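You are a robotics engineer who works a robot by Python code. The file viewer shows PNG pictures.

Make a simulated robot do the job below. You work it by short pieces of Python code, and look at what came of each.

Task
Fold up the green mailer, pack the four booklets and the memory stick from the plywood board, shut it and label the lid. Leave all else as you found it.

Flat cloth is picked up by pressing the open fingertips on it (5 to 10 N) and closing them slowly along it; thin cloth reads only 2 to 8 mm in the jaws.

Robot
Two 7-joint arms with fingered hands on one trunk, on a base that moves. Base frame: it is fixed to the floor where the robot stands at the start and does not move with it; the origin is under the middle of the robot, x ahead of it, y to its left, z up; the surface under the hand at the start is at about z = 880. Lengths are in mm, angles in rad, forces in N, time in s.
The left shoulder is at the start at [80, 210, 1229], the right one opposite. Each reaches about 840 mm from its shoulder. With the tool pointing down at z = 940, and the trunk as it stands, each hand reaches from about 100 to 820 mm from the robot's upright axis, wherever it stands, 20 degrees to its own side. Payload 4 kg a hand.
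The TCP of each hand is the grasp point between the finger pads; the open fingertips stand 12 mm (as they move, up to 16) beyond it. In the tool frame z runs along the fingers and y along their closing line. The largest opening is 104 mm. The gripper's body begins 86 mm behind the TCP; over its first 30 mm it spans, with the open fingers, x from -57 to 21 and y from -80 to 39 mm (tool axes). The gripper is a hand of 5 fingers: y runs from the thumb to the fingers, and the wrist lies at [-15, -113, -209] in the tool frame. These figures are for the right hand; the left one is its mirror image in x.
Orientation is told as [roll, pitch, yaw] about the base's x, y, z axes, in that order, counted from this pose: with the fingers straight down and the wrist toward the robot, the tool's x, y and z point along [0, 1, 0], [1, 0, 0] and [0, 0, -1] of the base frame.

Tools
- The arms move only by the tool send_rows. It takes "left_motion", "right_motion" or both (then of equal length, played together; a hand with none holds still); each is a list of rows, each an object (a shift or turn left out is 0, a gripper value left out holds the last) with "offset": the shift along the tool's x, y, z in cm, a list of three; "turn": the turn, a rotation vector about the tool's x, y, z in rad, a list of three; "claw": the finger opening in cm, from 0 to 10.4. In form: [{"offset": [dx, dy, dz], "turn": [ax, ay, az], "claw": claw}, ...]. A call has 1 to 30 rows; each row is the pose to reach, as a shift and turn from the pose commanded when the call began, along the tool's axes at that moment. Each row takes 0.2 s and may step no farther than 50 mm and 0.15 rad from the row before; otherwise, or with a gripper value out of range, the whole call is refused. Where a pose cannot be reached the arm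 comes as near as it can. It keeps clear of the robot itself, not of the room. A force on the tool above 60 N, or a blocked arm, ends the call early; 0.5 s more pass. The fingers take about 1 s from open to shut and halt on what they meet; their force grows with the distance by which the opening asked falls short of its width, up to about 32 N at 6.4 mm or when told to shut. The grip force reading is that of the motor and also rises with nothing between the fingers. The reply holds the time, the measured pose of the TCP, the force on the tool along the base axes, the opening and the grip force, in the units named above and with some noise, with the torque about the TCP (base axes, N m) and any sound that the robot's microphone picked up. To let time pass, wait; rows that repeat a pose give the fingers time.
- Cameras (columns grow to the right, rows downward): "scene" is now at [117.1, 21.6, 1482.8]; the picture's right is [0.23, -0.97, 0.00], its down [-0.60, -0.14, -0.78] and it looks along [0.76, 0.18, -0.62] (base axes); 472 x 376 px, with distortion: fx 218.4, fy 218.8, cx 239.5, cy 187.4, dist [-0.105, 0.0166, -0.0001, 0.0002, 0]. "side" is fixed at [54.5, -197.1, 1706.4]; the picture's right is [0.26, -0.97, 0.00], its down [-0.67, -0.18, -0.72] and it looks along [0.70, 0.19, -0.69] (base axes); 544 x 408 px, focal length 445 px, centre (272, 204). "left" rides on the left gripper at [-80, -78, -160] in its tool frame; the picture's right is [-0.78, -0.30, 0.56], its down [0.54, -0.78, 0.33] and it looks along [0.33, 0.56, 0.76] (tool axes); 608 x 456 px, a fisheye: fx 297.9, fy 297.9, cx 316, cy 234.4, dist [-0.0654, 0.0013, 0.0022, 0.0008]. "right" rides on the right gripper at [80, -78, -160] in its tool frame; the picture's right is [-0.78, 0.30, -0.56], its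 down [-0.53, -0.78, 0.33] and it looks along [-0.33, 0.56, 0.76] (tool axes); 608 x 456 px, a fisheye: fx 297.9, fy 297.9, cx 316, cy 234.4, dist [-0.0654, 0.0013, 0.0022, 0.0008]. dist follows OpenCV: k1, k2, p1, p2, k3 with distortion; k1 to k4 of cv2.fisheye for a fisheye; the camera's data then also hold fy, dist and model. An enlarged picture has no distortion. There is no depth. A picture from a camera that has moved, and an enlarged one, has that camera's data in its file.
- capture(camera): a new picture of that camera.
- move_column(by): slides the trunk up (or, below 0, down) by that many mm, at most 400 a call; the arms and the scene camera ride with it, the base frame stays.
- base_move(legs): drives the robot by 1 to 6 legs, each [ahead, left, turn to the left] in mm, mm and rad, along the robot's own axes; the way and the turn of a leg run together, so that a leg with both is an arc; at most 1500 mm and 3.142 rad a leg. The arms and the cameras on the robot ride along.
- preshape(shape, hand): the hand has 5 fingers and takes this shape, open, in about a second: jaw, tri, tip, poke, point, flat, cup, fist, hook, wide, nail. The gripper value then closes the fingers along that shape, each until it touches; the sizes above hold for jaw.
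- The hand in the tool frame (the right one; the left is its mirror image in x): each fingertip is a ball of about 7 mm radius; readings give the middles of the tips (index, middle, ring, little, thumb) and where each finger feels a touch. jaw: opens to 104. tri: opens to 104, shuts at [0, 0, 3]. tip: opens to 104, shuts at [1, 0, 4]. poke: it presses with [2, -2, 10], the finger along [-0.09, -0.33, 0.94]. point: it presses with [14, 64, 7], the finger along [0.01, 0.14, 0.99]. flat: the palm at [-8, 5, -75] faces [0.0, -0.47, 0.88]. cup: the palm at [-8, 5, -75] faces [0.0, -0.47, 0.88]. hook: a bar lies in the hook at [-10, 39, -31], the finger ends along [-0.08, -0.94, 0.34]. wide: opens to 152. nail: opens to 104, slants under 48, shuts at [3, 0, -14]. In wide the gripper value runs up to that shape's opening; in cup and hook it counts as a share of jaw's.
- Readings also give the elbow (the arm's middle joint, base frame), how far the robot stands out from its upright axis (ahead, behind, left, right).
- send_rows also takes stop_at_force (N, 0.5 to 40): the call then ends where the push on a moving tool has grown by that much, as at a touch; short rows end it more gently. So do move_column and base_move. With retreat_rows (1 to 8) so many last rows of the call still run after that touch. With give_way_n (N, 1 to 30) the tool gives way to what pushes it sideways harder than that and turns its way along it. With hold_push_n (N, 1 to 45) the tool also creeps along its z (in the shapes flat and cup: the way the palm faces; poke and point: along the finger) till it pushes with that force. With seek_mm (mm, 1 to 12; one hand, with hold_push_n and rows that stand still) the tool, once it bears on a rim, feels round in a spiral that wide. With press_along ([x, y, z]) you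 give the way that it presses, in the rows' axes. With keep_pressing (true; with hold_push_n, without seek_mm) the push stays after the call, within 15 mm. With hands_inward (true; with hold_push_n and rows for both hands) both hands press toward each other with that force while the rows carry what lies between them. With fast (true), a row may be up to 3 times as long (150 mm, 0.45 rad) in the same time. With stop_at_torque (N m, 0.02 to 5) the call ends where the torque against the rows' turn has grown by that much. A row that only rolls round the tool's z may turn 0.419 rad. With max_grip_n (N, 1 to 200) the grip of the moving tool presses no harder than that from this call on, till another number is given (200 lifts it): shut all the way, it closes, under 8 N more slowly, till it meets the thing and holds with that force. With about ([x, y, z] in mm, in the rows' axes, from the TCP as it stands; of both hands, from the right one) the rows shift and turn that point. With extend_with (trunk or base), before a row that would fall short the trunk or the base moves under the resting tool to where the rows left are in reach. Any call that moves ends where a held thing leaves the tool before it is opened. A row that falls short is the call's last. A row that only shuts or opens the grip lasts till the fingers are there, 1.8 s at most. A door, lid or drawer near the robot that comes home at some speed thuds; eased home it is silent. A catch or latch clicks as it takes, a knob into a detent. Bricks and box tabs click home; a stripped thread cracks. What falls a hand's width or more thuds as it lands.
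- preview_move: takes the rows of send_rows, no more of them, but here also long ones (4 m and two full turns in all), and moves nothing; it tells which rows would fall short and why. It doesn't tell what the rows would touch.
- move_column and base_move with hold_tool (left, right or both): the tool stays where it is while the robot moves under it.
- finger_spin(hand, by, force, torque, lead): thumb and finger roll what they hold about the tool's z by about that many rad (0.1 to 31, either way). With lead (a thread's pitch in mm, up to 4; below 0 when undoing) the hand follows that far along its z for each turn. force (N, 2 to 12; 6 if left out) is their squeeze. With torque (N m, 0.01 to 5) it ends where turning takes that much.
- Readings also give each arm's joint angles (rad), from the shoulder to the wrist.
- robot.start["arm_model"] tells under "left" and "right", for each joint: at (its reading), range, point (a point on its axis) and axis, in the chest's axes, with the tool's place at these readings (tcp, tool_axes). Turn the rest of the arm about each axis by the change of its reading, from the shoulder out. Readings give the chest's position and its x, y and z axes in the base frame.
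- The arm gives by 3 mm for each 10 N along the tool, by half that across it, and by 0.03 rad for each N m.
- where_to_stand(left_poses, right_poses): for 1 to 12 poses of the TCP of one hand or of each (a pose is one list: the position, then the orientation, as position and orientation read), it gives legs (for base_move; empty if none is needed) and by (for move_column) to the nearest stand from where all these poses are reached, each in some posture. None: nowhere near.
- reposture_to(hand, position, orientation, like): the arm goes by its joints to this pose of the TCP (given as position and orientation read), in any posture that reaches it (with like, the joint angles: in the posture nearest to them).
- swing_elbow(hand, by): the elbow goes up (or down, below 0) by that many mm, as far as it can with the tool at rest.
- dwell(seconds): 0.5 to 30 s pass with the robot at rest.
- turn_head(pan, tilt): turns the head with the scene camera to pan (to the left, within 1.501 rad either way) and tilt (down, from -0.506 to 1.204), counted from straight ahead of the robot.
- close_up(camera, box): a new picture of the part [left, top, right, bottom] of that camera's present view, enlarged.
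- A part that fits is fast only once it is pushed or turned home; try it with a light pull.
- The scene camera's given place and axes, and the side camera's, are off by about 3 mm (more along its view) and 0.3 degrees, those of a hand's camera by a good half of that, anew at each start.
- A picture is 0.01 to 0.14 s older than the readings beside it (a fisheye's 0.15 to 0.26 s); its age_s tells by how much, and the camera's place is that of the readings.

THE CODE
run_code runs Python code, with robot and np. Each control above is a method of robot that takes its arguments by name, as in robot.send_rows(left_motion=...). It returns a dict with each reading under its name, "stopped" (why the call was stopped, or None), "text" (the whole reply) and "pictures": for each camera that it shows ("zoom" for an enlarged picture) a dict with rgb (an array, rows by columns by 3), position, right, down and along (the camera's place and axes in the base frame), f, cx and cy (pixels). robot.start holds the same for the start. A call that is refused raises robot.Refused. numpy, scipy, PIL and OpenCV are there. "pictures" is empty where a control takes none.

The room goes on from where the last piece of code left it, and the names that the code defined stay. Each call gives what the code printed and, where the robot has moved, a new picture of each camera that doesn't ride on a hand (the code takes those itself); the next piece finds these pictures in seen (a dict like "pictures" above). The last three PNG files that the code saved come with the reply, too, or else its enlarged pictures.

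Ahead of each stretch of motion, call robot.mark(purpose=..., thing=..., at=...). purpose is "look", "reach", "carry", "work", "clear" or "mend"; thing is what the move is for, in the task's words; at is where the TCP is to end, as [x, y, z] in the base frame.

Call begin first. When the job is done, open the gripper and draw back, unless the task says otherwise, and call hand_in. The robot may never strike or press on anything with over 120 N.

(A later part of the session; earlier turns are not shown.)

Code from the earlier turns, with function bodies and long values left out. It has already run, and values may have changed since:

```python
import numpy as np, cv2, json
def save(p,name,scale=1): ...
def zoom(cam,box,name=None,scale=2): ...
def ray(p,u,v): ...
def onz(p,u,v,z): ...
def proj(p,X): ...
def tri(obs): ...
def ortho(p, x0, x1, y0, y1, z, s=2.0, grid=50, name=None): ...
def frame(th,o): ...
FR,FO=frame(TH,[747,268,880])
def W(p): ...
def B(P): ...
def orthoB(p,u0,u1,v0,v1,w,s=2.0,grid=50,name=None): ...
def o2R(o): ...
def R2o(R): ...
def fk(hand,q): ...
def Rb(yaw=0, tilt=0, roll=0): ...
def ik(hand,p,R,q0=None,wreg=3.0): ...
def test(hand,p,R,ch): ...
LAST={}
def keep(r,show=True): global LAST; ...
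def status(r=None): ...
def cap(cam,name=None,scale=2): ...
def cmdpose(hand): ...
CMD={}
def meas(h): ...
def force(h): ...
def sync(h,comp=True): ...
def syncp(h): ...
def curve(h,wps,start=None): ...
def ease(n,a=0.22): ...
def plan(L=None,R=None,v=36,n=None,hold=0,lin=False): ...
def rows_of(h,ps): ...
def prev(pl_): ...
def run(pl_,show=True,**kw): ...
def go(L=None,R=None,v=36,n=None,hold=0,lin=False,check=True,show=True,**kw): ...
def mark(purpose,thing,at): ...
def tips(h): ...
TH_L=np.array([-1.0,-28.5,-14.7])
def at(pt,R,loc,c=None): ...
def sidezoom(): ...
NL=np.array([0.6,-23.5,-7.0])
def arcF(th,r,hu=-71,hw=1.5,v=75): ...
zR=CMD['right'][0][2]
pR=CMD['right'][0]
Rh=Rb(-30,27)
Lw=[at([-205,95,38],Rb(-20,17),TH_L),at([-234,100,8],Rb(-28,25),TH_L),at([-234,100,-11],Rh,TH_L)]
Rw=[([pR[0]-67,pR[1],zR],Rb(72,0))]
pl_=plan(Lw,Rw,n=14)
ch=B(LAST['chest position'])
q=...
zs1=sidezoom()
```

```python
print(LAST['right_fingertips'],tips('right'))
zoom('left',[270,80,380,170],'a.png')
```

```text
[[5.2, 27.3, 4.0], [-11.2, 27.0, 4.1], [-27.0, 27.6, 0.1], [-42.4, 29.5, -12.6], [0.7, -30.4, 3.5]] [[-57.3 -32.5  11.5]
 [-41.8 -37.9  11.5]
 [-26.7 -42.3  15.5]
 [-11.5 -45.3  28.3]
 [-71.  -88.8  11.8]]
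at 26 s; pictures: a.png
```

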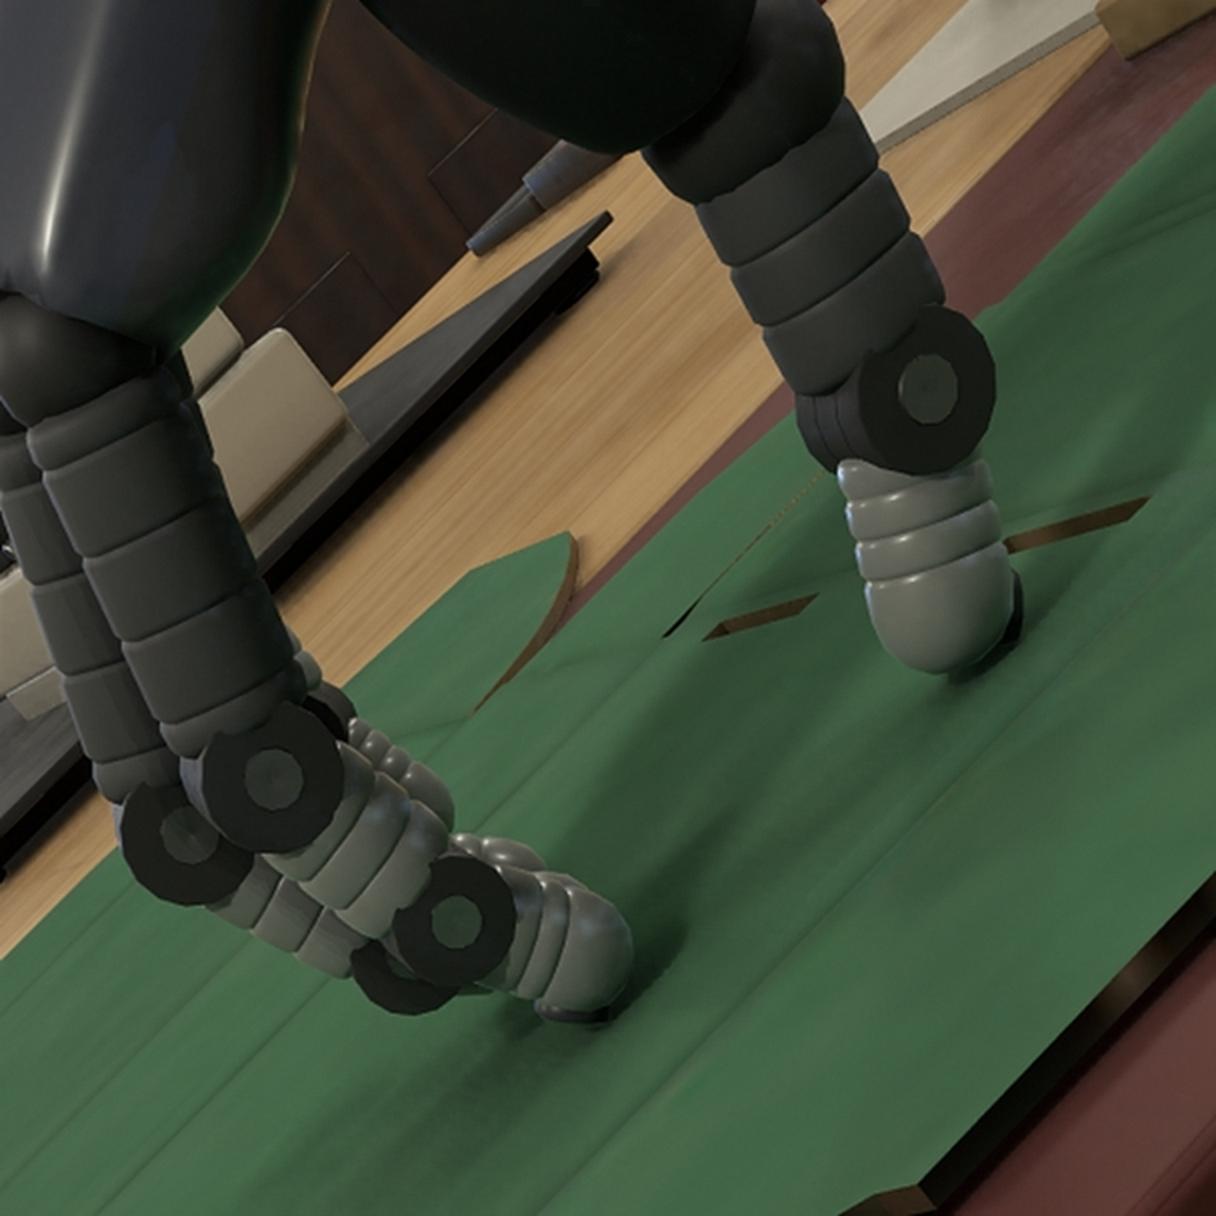

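```python
mark('mend','green mailer',[-62,-42,14])
r=go(R=[([-42,-52,27],Rb(76,0),8.0),([-12,-42,22],Rb(80,0),10.4)],n=6,show=False)
r=go(R=[([-12,-42,17],None)],n=2,hold=1,hold_push_n=12,check=False); print(tips('right'))
p=CMD['right'][0]
r=go(R=[([p[0]-52,p[1],p[2]],Rb(83,0))],n=8,hold_push_n=12,keep_pressing=True,check=False); print(tips('right'))
zs1=sidezoom(); orthoB(zs1,-260,360,-340,360,3,s=1.5,name='a.png')
cap('right','c.png')
```

```text
preview: every row is in reach
t=29.0 stopped=None
 L p=[-208.1   85.2  -11.7] rpy=[  0.1 -27.2 -30.2] F=[ 0.7 -0.2 -0.2] w=40.6 g=0.0 q=[-0.57, -0.9, 0.03, 1.97, 0.28, 0.05, -0.25] elb=[-605.  336.  249.]
 R p=[-13.4 -41.6  11.7] rpy=[-0.3 -1.4 80.1] F=[-1.6 -3.2 14.1] w=98.0 g=0.1 q=[-0.26, 0.38, 0.16, 1.42, 0.58, -1.57, -1.22] elb=[-308. -190.  134.]
  * right_touch: [None, [-8.1, 61.4, 10.9], None, None, [-0.5, -59.9, 8.3]]
  * right joints allow a turn about the tool's z of: [4.189, -2.269]
[[ -9.2  17.6   9.7]
 [  7.2  13.6  10. ]
 [ 23.4  11.7  12.8]
 [ 37.7   4.3  30.8]
 [-23.5 -98.8   8.3]]
t=31.1 stopped=None
 L p=[-207.8   82.7  -12. ] rpy=[  0.1 -27.2 -30.2] F=[ 0.6 -0.3 -0.4] w=40.6 g=0.0 q=[-0.57, -0.9, 0.03, 1.97, 0.28, 0.05, -0.25] elb=[-605.  336.  249.]
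 R p=[-60.7 -40.3  12.6] rpy=[-0.9 -1.4 82.4] F=[ 4.8  0.  12.3] w=95.7 g=0.2 q=[-0.28, 0.23, 0.14, 1.6, 0.61, -1.6, -1.21] elb=[-347. -200.  122.]
  * right_still pressing with: 12
  * right_touch: [None, [-6.9, 63.3, 11.3], None, None, [1.7, -61.9, 8.2]]
  * right joints allow a turn about the tool's z of: [4.363, -2.618]
[[-58.9  18.9  10.6]
 [-42.4  17.8  11.4]
 [-26.1  14.4  14. ]
 [-12.1   9.1  33. ]
 [-69.7 -98.2  10.6]]
at 35 s; pictures: scene, side, a.png, c.png
```

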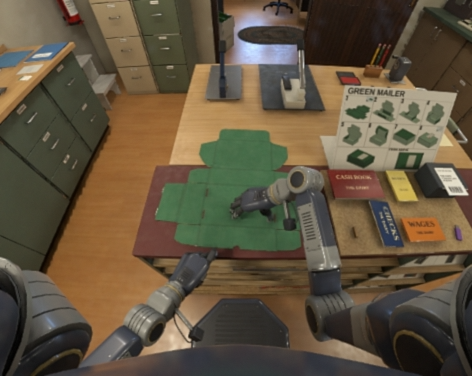

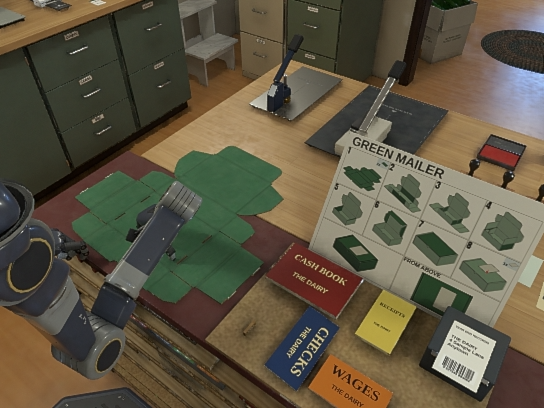

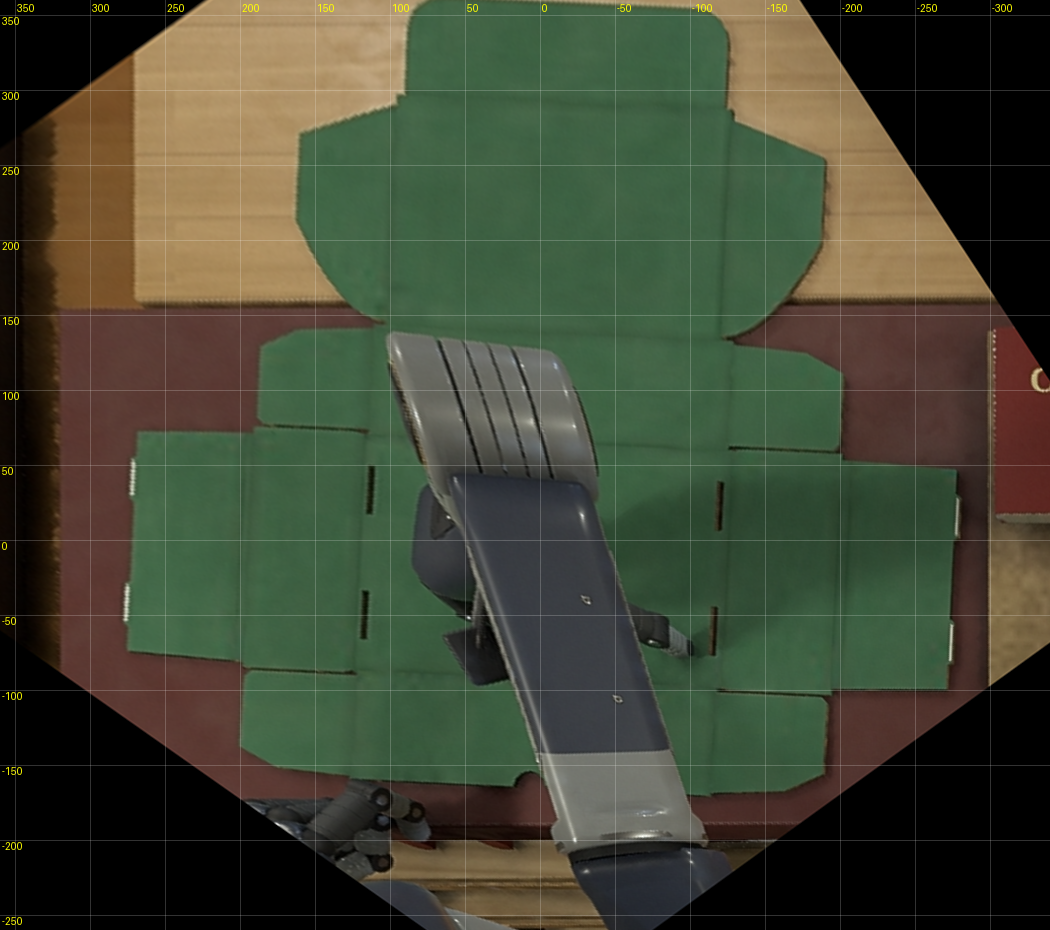

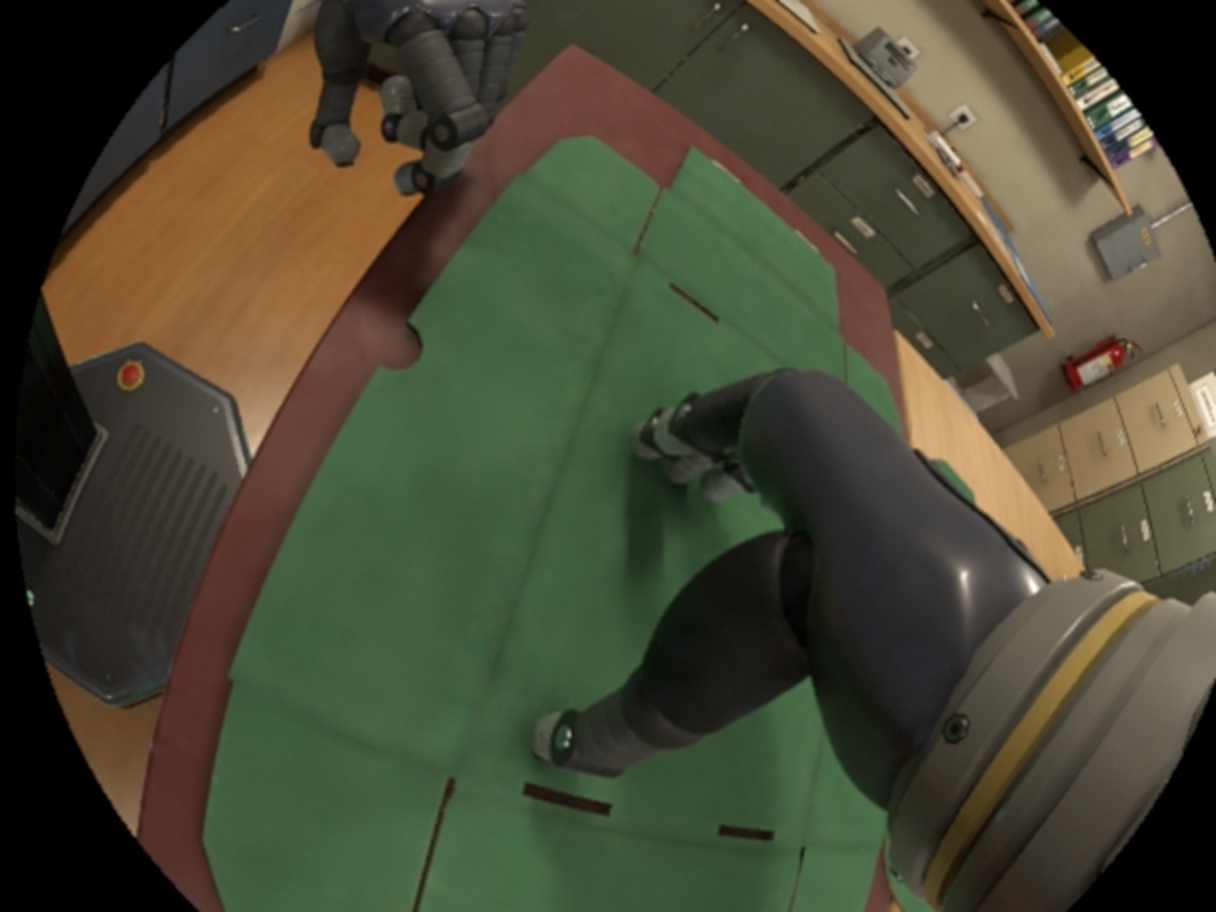

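```python
print('M',np.round(FR.T@np.array(LAST['right_moment']),3).tolist(),force('right'),LAST['right_fingertips'])
zoom('side',[160,165,200,195],'a.png')
zoom('side',[225,190,265,220],'b.png')
zoom('left',[250,70,390,210],'c.png')
```

```text
M [0.386, -0.141, -0.12] [ 4.8  0.  12.3] [[6.1, 58.9, 3.4], [-10.4, 60.0, 2.9], [-27.1, 58.8, 0.5], [-41.9, 55.9, -18.3], [1.3, -58.6, 0.5]]
at 35 s; pictures: a.png, b.png, c.png
```

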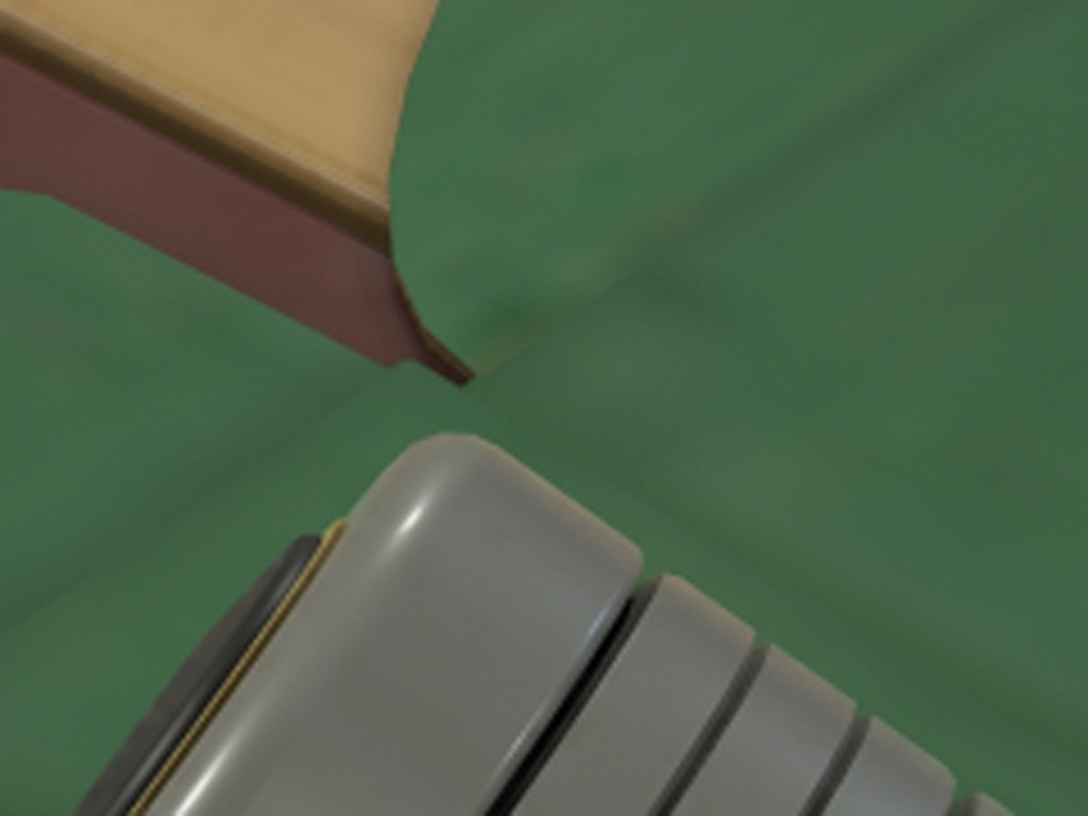

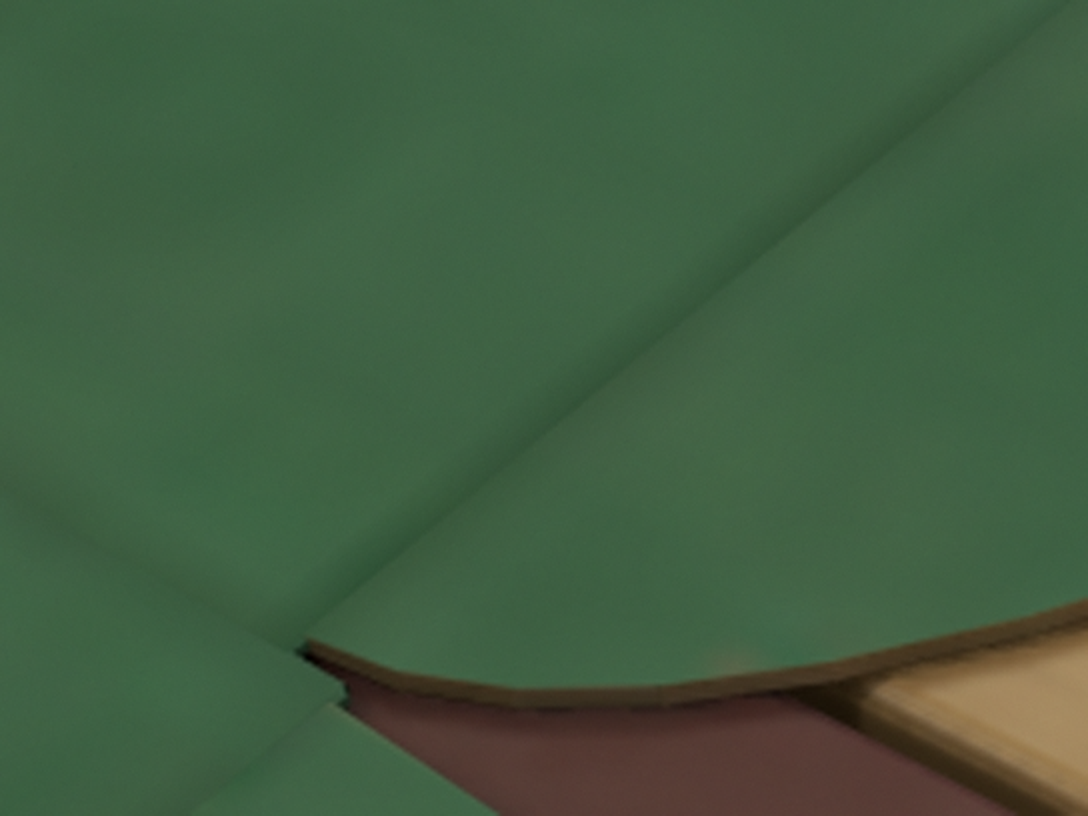

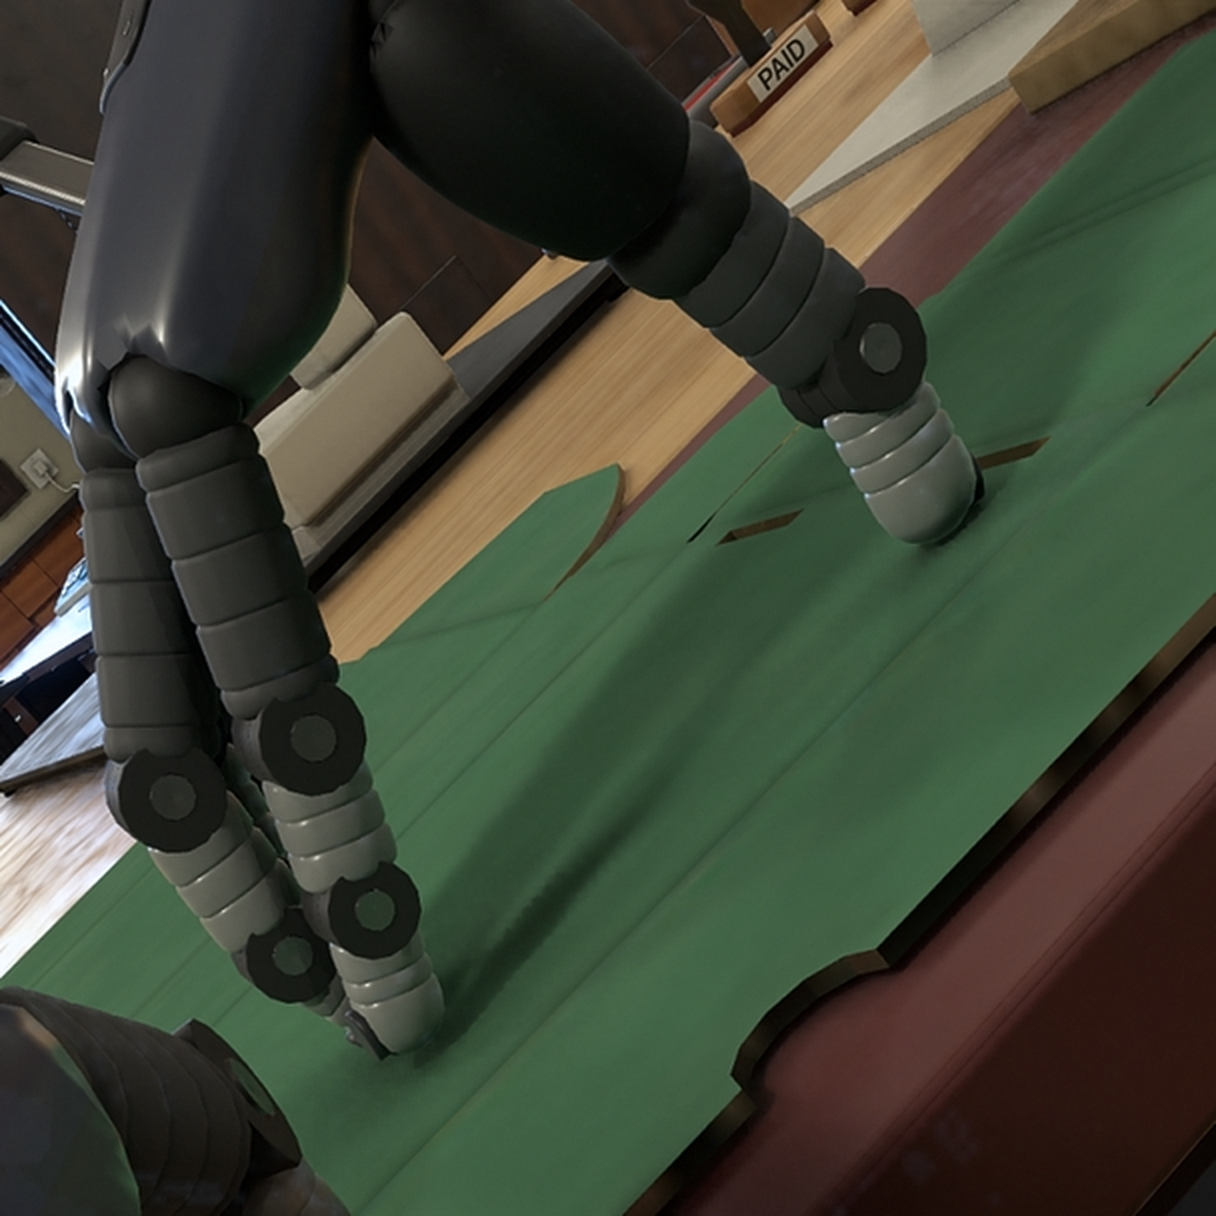

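```python
syncp('right')
IR=np.array([5.1,26.1,3.3]); IL6=np.array([0.3,35,3.0])
RR=Rb(15,-8); RL=Rb(-15,-6)
mark('mend','green mailer',[45,-232,20])
Lw=[at([-225,105,30],Rb(-28,22),TH_L),([-100,165,55],Rb(-22,8),5.5),at([90,228,22],RL,IL6,6.0)]
Rw=[([-50,-60,40],Rb(72,0),9.5),([0,-170,48],Rb(35,-4),5.5),at([70,-228,22],RR,IR,4.0)]
r=go(Lw,Rw,v=40); print(tips('left'),tips('right'),LAST['left_fingertips'])
cap('left','a.png'); cap('right','b.png')
```

```text
preview: every row is in reach
t=37.5 stopped=None
 L p=[ 55.4 235.6  29.3] rpy=[ -0.1   6.1 -15.2] F=[ 0.1 -0.1  0.4] w=59.5 g=0.1 q=[-0.32, 0.47, 0.7, 1.52, 0.02, -1.44, -0.65] elb=[-284.  153.  145.]
 R p=[  45.6 -241.3   29.9] rpy=[-0.2  7.9 14.9] F=[ 0.4 -0.6 -1. ] w=40.1 g=0.1 q=[-0.08, 0.38, 0.32, 1.55, 0.12, -1.47, -0.49] elb=[-299. -203.  133.]
  * left joints allow a turn about the tool's z of: [2.094, -2.967]
  * right joints allow a turn about the tool's z of: [2.967, -2.094]
[[ 91.9 225.5  30.5]
 [ 59.  243.9  77. ]
 [ 61.  260.   85.3]
 [ 63.4 270.1  91.5]
 [ 19.7 244.8  39.2]] [[  69.1 -229.4   22.3]
 [  73.8 -245.3   22.4]
 [  77.9 -260.2   25.4]
 [  86.5 -273.7   38.3]
 [  18.5 -249.    30.6]] [[-0.2, 37.6, -5.2], [8.9, -3.7, -47.6], [25.0, -6.9, -55.6], [35.4, -7.9, -61.7], [-0.4, -37.7, -5.9]]
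at 37 s; pictures: scene, side, a.png, b.png
```

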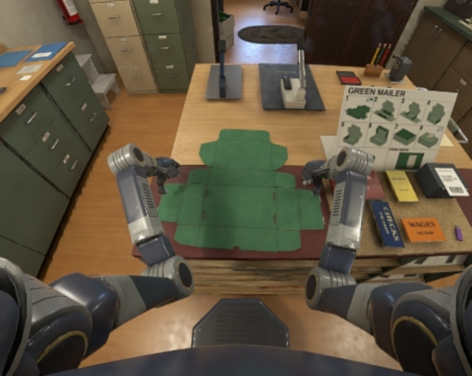

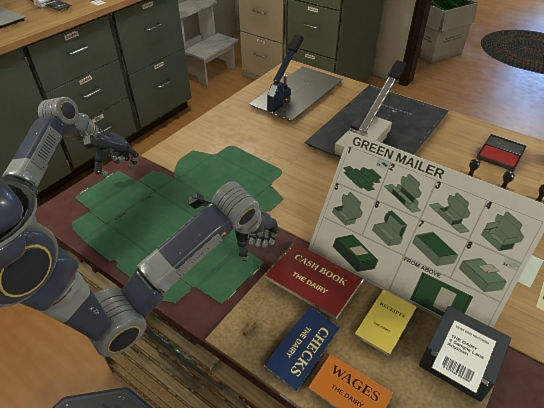

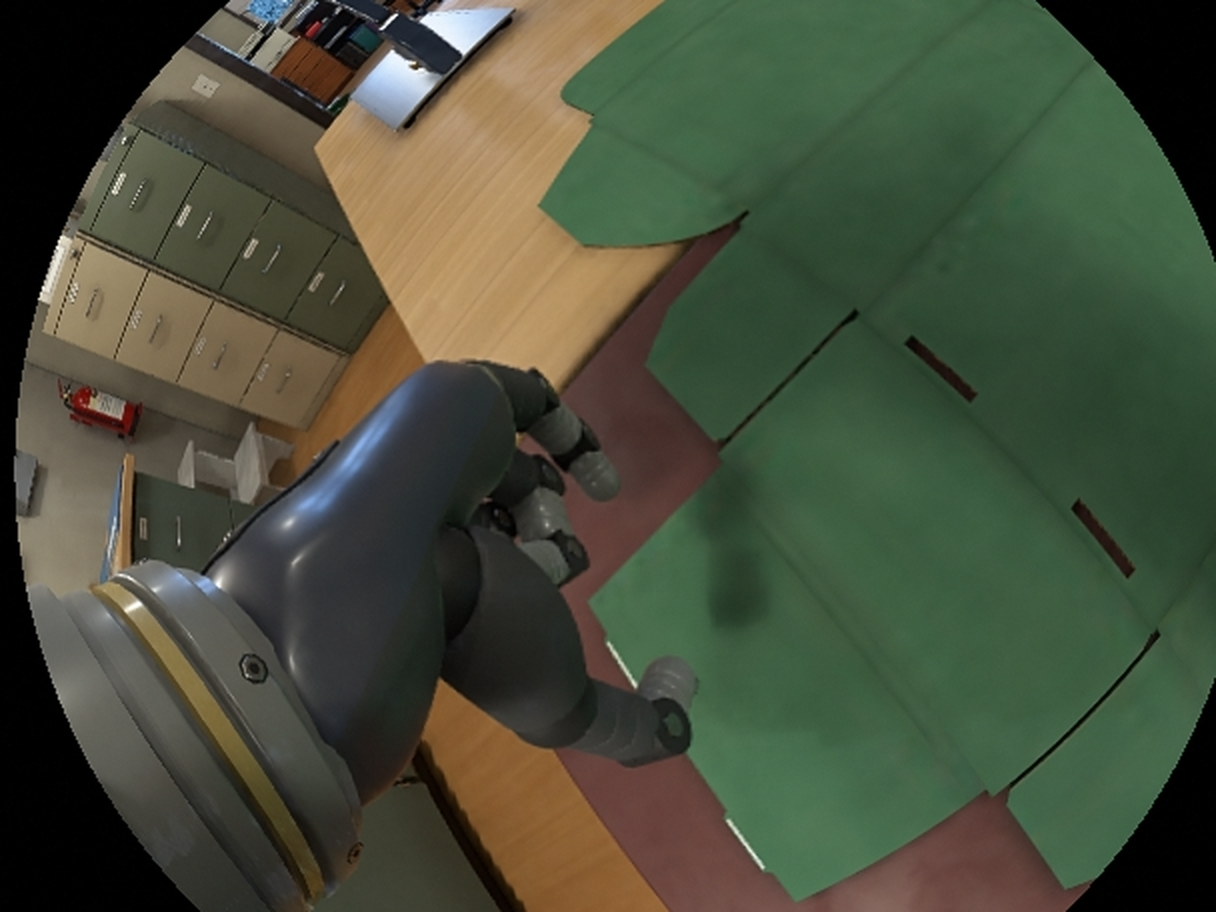

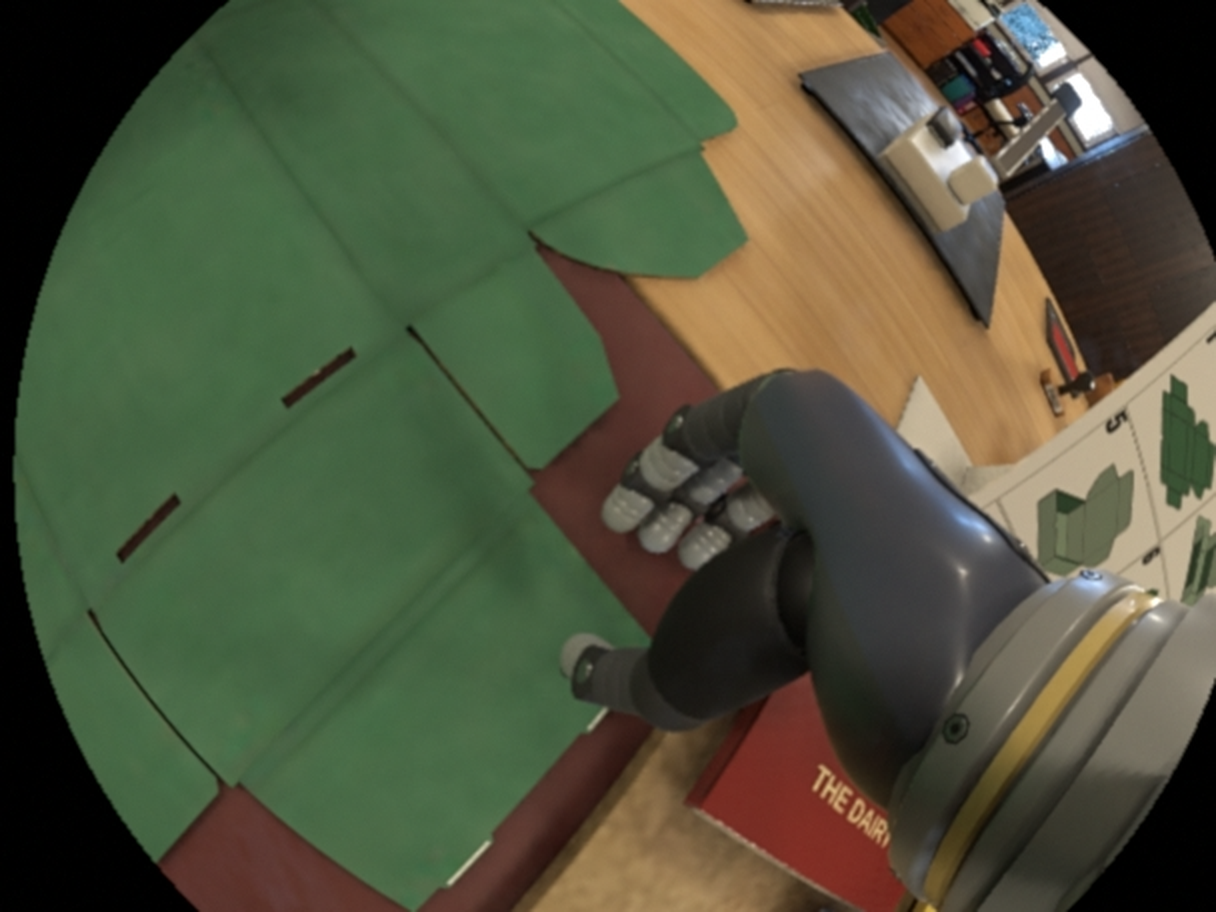

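```python
IL6=np.array([-0.2,37.6,-5.2])
mark('work','green mailer',[-20,235,3])
r=go([at([87,228,9.5],RL,IL6)],[at([66,-228,10],RR,IR)],n=4,show=False,check=False)
r=go([(CMD['left'][0]+[-2,0,0],None)],[(CMD['right'][0]+[-2,0,0],None)],n=2,hold=1,hold_push_n=2.5,check=False); print(tips('left')[0],tips('right')[:2])
dl=14-tips('left')[0][0]; dr=14-tips('right')[0][0]
r=go([(CMD['left'][0]+[dl,0,0],None)],[(CMD['right'][0]+[dr,0,0],None)],n=10,hold_push_n=2.5,check=False); print(tips('left')[0],tips('right')[:2])
zs1=sidezoom(); orthoB(zs1,-260,360,-340,360,3,s=1.5,name='a.png')
zc=zoom('scene',[130,100,350,275]); orthoB(zc,-260,360,-340,360,3,s=1.5,name='b.png')
```

```text
t=39.6 stopped=None
 L p=[ 47.3 234.7   7.3] rpy=[ -0.1   5.8 -15.2] F=[1.  0.6 1.8] w=59.4 g=0.0 q=[-0.34, 0.4, 0.71, 1.51, 0.07, -1.37, -0.66] elb=[-299.  155.  136.]
 R p=[  38.8 -240.4   17. ] rpy=[-0.1  7.8 15. ] F=[ 0.4 -0.5  1. ] w=39.9 g=0.1 q=[-0.08, 0.34, 0.32, 1.55, 0.13, -1.42, -0.5] elb=[-312. -203.  132.]
  * left_touch: [[-2.8, 36.8, 3.1], None, None, None, None]
  * right_touch: [[8.4, 29.3, 11.6], None, None, None, None]
  * left joints allow a turn about the tool's z of: [2.094, -2.967]
  * right joints allow a turn about the tool's z of: [2.967, -2.094]
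[ 83.9 224.6   8.6] [[  62.3 -228.4    9.4]
 [  67.1 -244.4    9.5]]
t=42.1 stopped=None
 L p=[-22.2 237.2   8.7] rpy=[  0.    5.8 -14.9] F=[1.2 1.1 3. ] w=60.1 g=0.0 q=[-0.41, 0.15, 0.72, 1.76, 0.2, -1.41, -0.58] elb=[-373.  178.  120.]
 R p=[  -8.7 -240.9   17.6] rpy=[-0.1  7.7 14.8] F=[ 1.  -0.7  3.5] w=37.9 g=0.1 q=[-0.09, 0.19, 0.33, 1.73, 0.18, -1.46, -0.48] elb=[-355. -208.  122.]
  * left_touch: [[-0.6, 37.1, 1.3], None, None, None, None]
  * right_touch: [[6.9, 27.2, 11.5], None, None, None, None]
  * left joints allow a turn about the tool's z of: [1.222, -3.665]
  * right joints allow a turn about the tool's z of: [3.491, -3.142]
[ 14.7 227.3   9. ] [[  15.3 -228.5    8.3]
 [  19.5 -245.    10.1]]
at 42 s; pictures: scene, side, a.png, b.png
```

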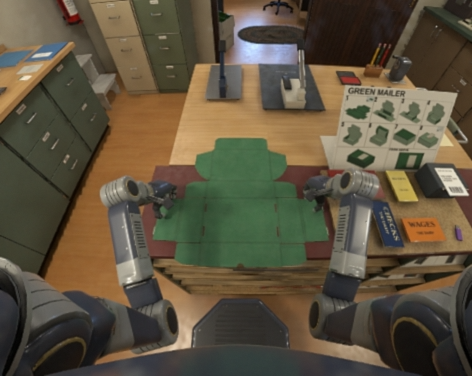

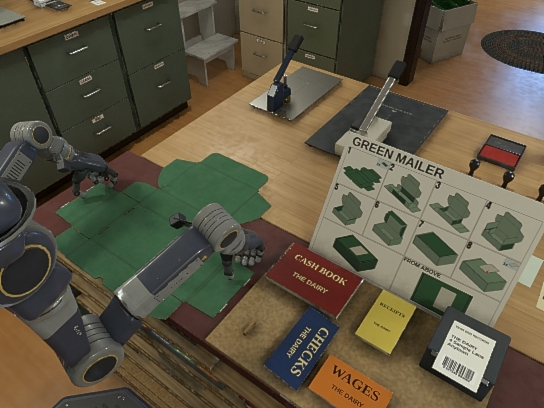

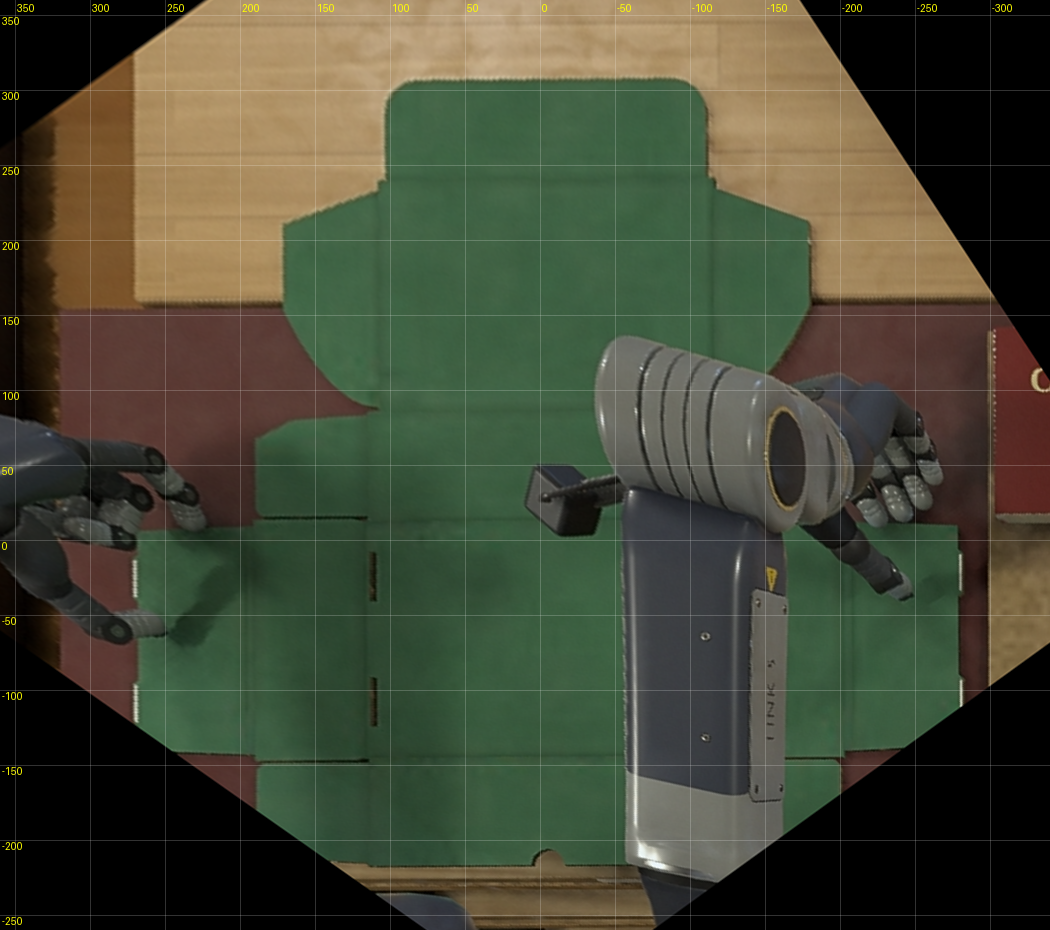

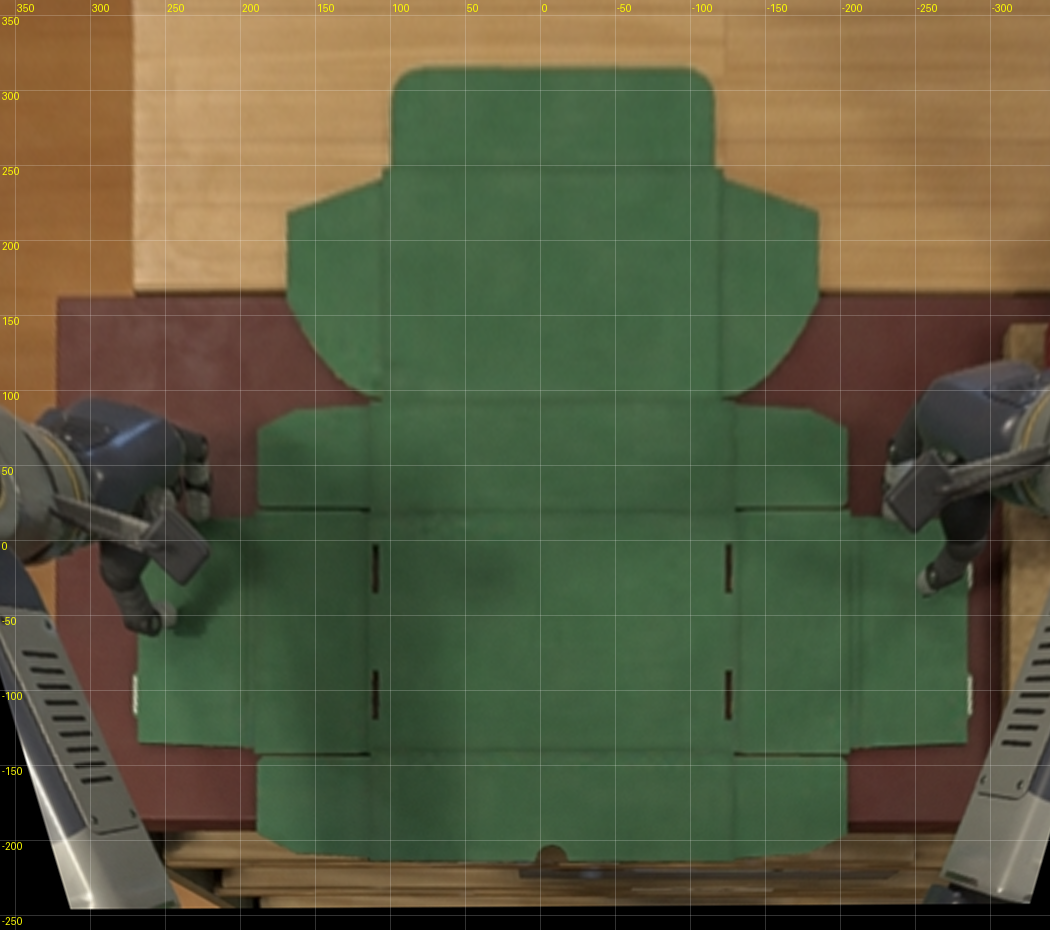

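```python
UC,VC=-63.5,-6.0
mark('reach','green mailer front wall',[-175,80,-11])
Lw=[([-40,228,42],Rb(-17,0),5.5),([-160,150,52],Rb(-24,15),4.2),at([-234,103,18],Rb(-28,25),TH_L,4.0),at([-232,100,-8],Rh,TH_L),at([-220,98,-11],Rh,TH_L),at([-201,95,-11],Rh,TH_L)]
Rw=[([-12,-225,45],Rb(22,-5),5.0),([-45,-100,48],Rb(65,0),9.5),([-55,-46,19],Rb(80,0),10.4)]
r=go(Lw,Rw,v=30); print(tips('left'))
mark('work','green mailer',[-55,-46,12])
r=go(R=[([-55,-46,15],None)],n=2,hold=1,hold_push_n=16,keep_pressing=True,check=False)
cap('right','a.png'); cap('left','b.png')
```

```text
preview: every row is in reach
t=45.3 stopped=None
 L p=[-173.9   79.1  -10.7] rpy=[ -0.1 -27.  -29.7] F=[-0.5  0.8 -1. ] w=40.9 g=0.0 q=[-0.57, -0.79, 0.08, 1.96, 0.55, -0.06, -0.5] elb=[-587.  323.  222.]
 R p=[-57.2 -47.   17.6] rpy=[ 0.2  0.3 79.7] F=[-0.9  0.9  0.3] w=97.3 g=0.0 q=[-0.24, 0.25, 0.1, 1.61, 0.58, -1.62, -1.14] elb=[-342. -199.  123.]
  * left joints allow a turn about the tool's z of: [0.873, -0.524]
  * right joints allow a turn about the tool's z of: [4.363, -2.618]
[[-159.7   68.9   13.3]
 [-191.1   99.3   30. ]
 [-188.7  116.5   35.7]
 [-186.5  127.7   40.6]
 [-202.    93.8  -10.1]]
t=46.9 stopped=None
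 L p=[-175.    78.7  -10.8] rpy=[  0.1 -27.  -29.9] F=[-0.2 -0.3  0. ] w=40.9 g=0.0 q=[-0.57, -0.79, 0.08, 1.96, 0.55, -0.06, -0.5] elb=[-587.  323.  222.]
 R p=[-56.1 -47.1  12.5] rpy=[-0.4 -1.4 80.2] F=[-1.6 -2.1 16.5] w=96.7 g=0.0 q=[-0.24, 0.23, 0.1, 1.6, 0.61, -1.58, -1.18] elb=[-346. -204.  124.]
  * right_still pressing with: 16
  * right_touch: [None, [-8.0, 60.5, 11.4], None, None, [0.6, -59.9, 7.7]]
  * right joints allow a turn about the tool's z of: [4.363, -2.618]
at 48 s; pictures: scene, side, a.png, b.png
```

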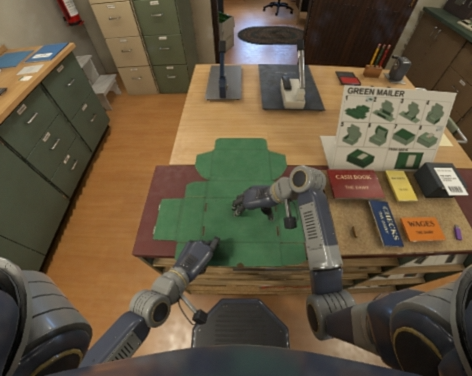

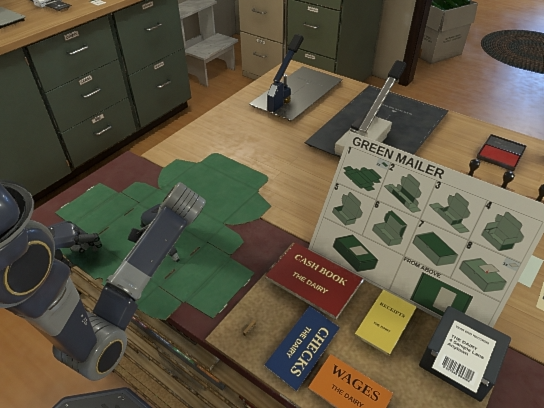

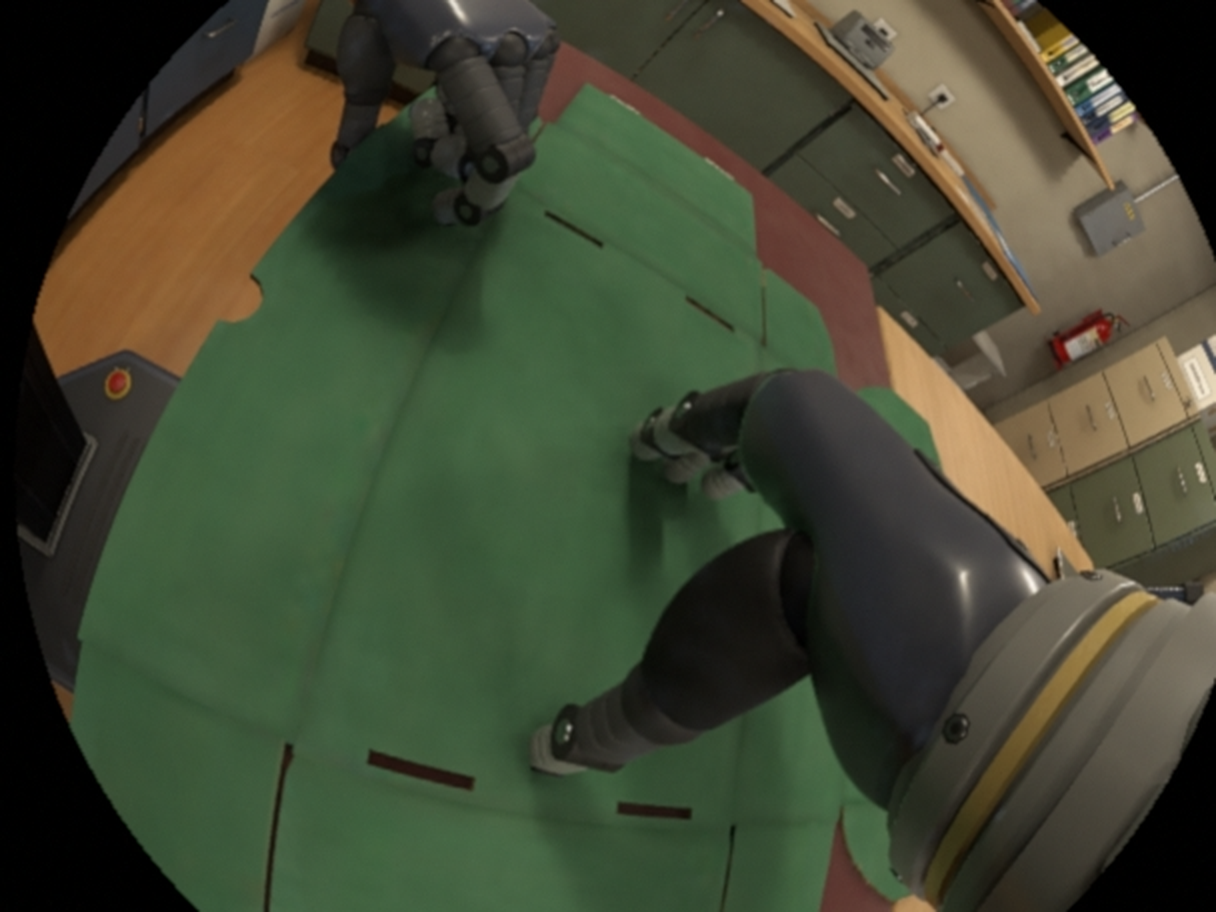

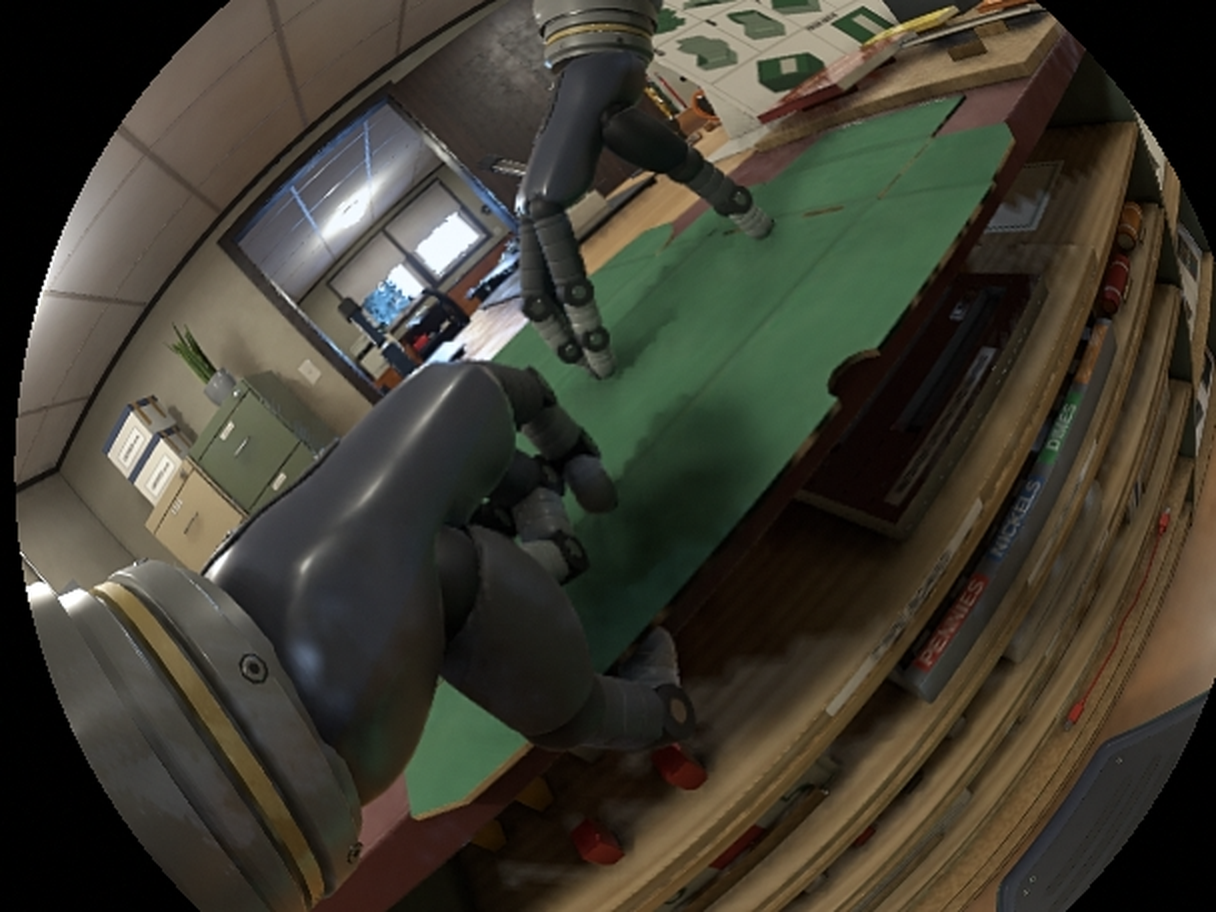

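```python
def fw(th,r,d=9.5,v=95):
    t=np.radians(th); hu=UC-79
    return [hu-r*np.cos(t)-d*np.sin(t),v,1.5+r*np.sin(t)-d*np.cos(t)]
mark('work','green mailer front wall',[-105,85,50])
Lw=[at(fw(t,r_),Rb(y,tl),TH_L) for t,r_,y,tl in [(0,58.5,-30,27),(15,58.5,-28,24),(35,59,-25,19),(55,59,-22,13),(75,60,-19,6),(95,60,-16,-2),(114,60,-15,-9)]]
r=go(Lw,n=15,hold=3); print(tips('left'))
cap('right','a.png'); cap('left','b.png')
```

```text
preview: every row is in reach
t=51.8 stopped=None
 L p=[-103.    88.7   44.5] rpy=[  0.1   8.7 -14.6] F=[-2.9  1.2  1.6] w=41.7 g=0.0 q=[0.24, -0.04, -0.59, 2.05, -0.06, -1.52, 0.06] elb=[-424.  208.  121.]
 R p=[-53.7 -46.7  12.7] rpy=[-0.7 -1.5 79.7] F=[ 2.7 -0.8 16.1] w=92.5 g=0.1 q=[-0.24, 0.23, 0.1, 1.6, 0.6, -1.57, -1.18] elb=[-346. -204.  124.]
  * left_mean force: [-3.23, 2.15, 1.23]
  * left_touch: [None, None, None, None, [-2.1, -21.8, -11.9]]
  * right_mean force: [2.77, -1.53, 15.66]
  * right_still pressing with: 16
  * right_touch: [None, [-8.8, 62.8, 11.1], None, None, [2.7, -63.3, 8.1]]
  * left joints allow a turn about the tool's z of: [3.84, -1.047]
[[ -76.3   79.7   53.8]
 [ -97.4   96.3   92.1]
 [ -95.2  112.4  100.6]
 [ -92.5  122.8  106.8]
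 [-128.7   90.    64.8]]
at 54 s; pictures: scene, side, a.png, b.png
```

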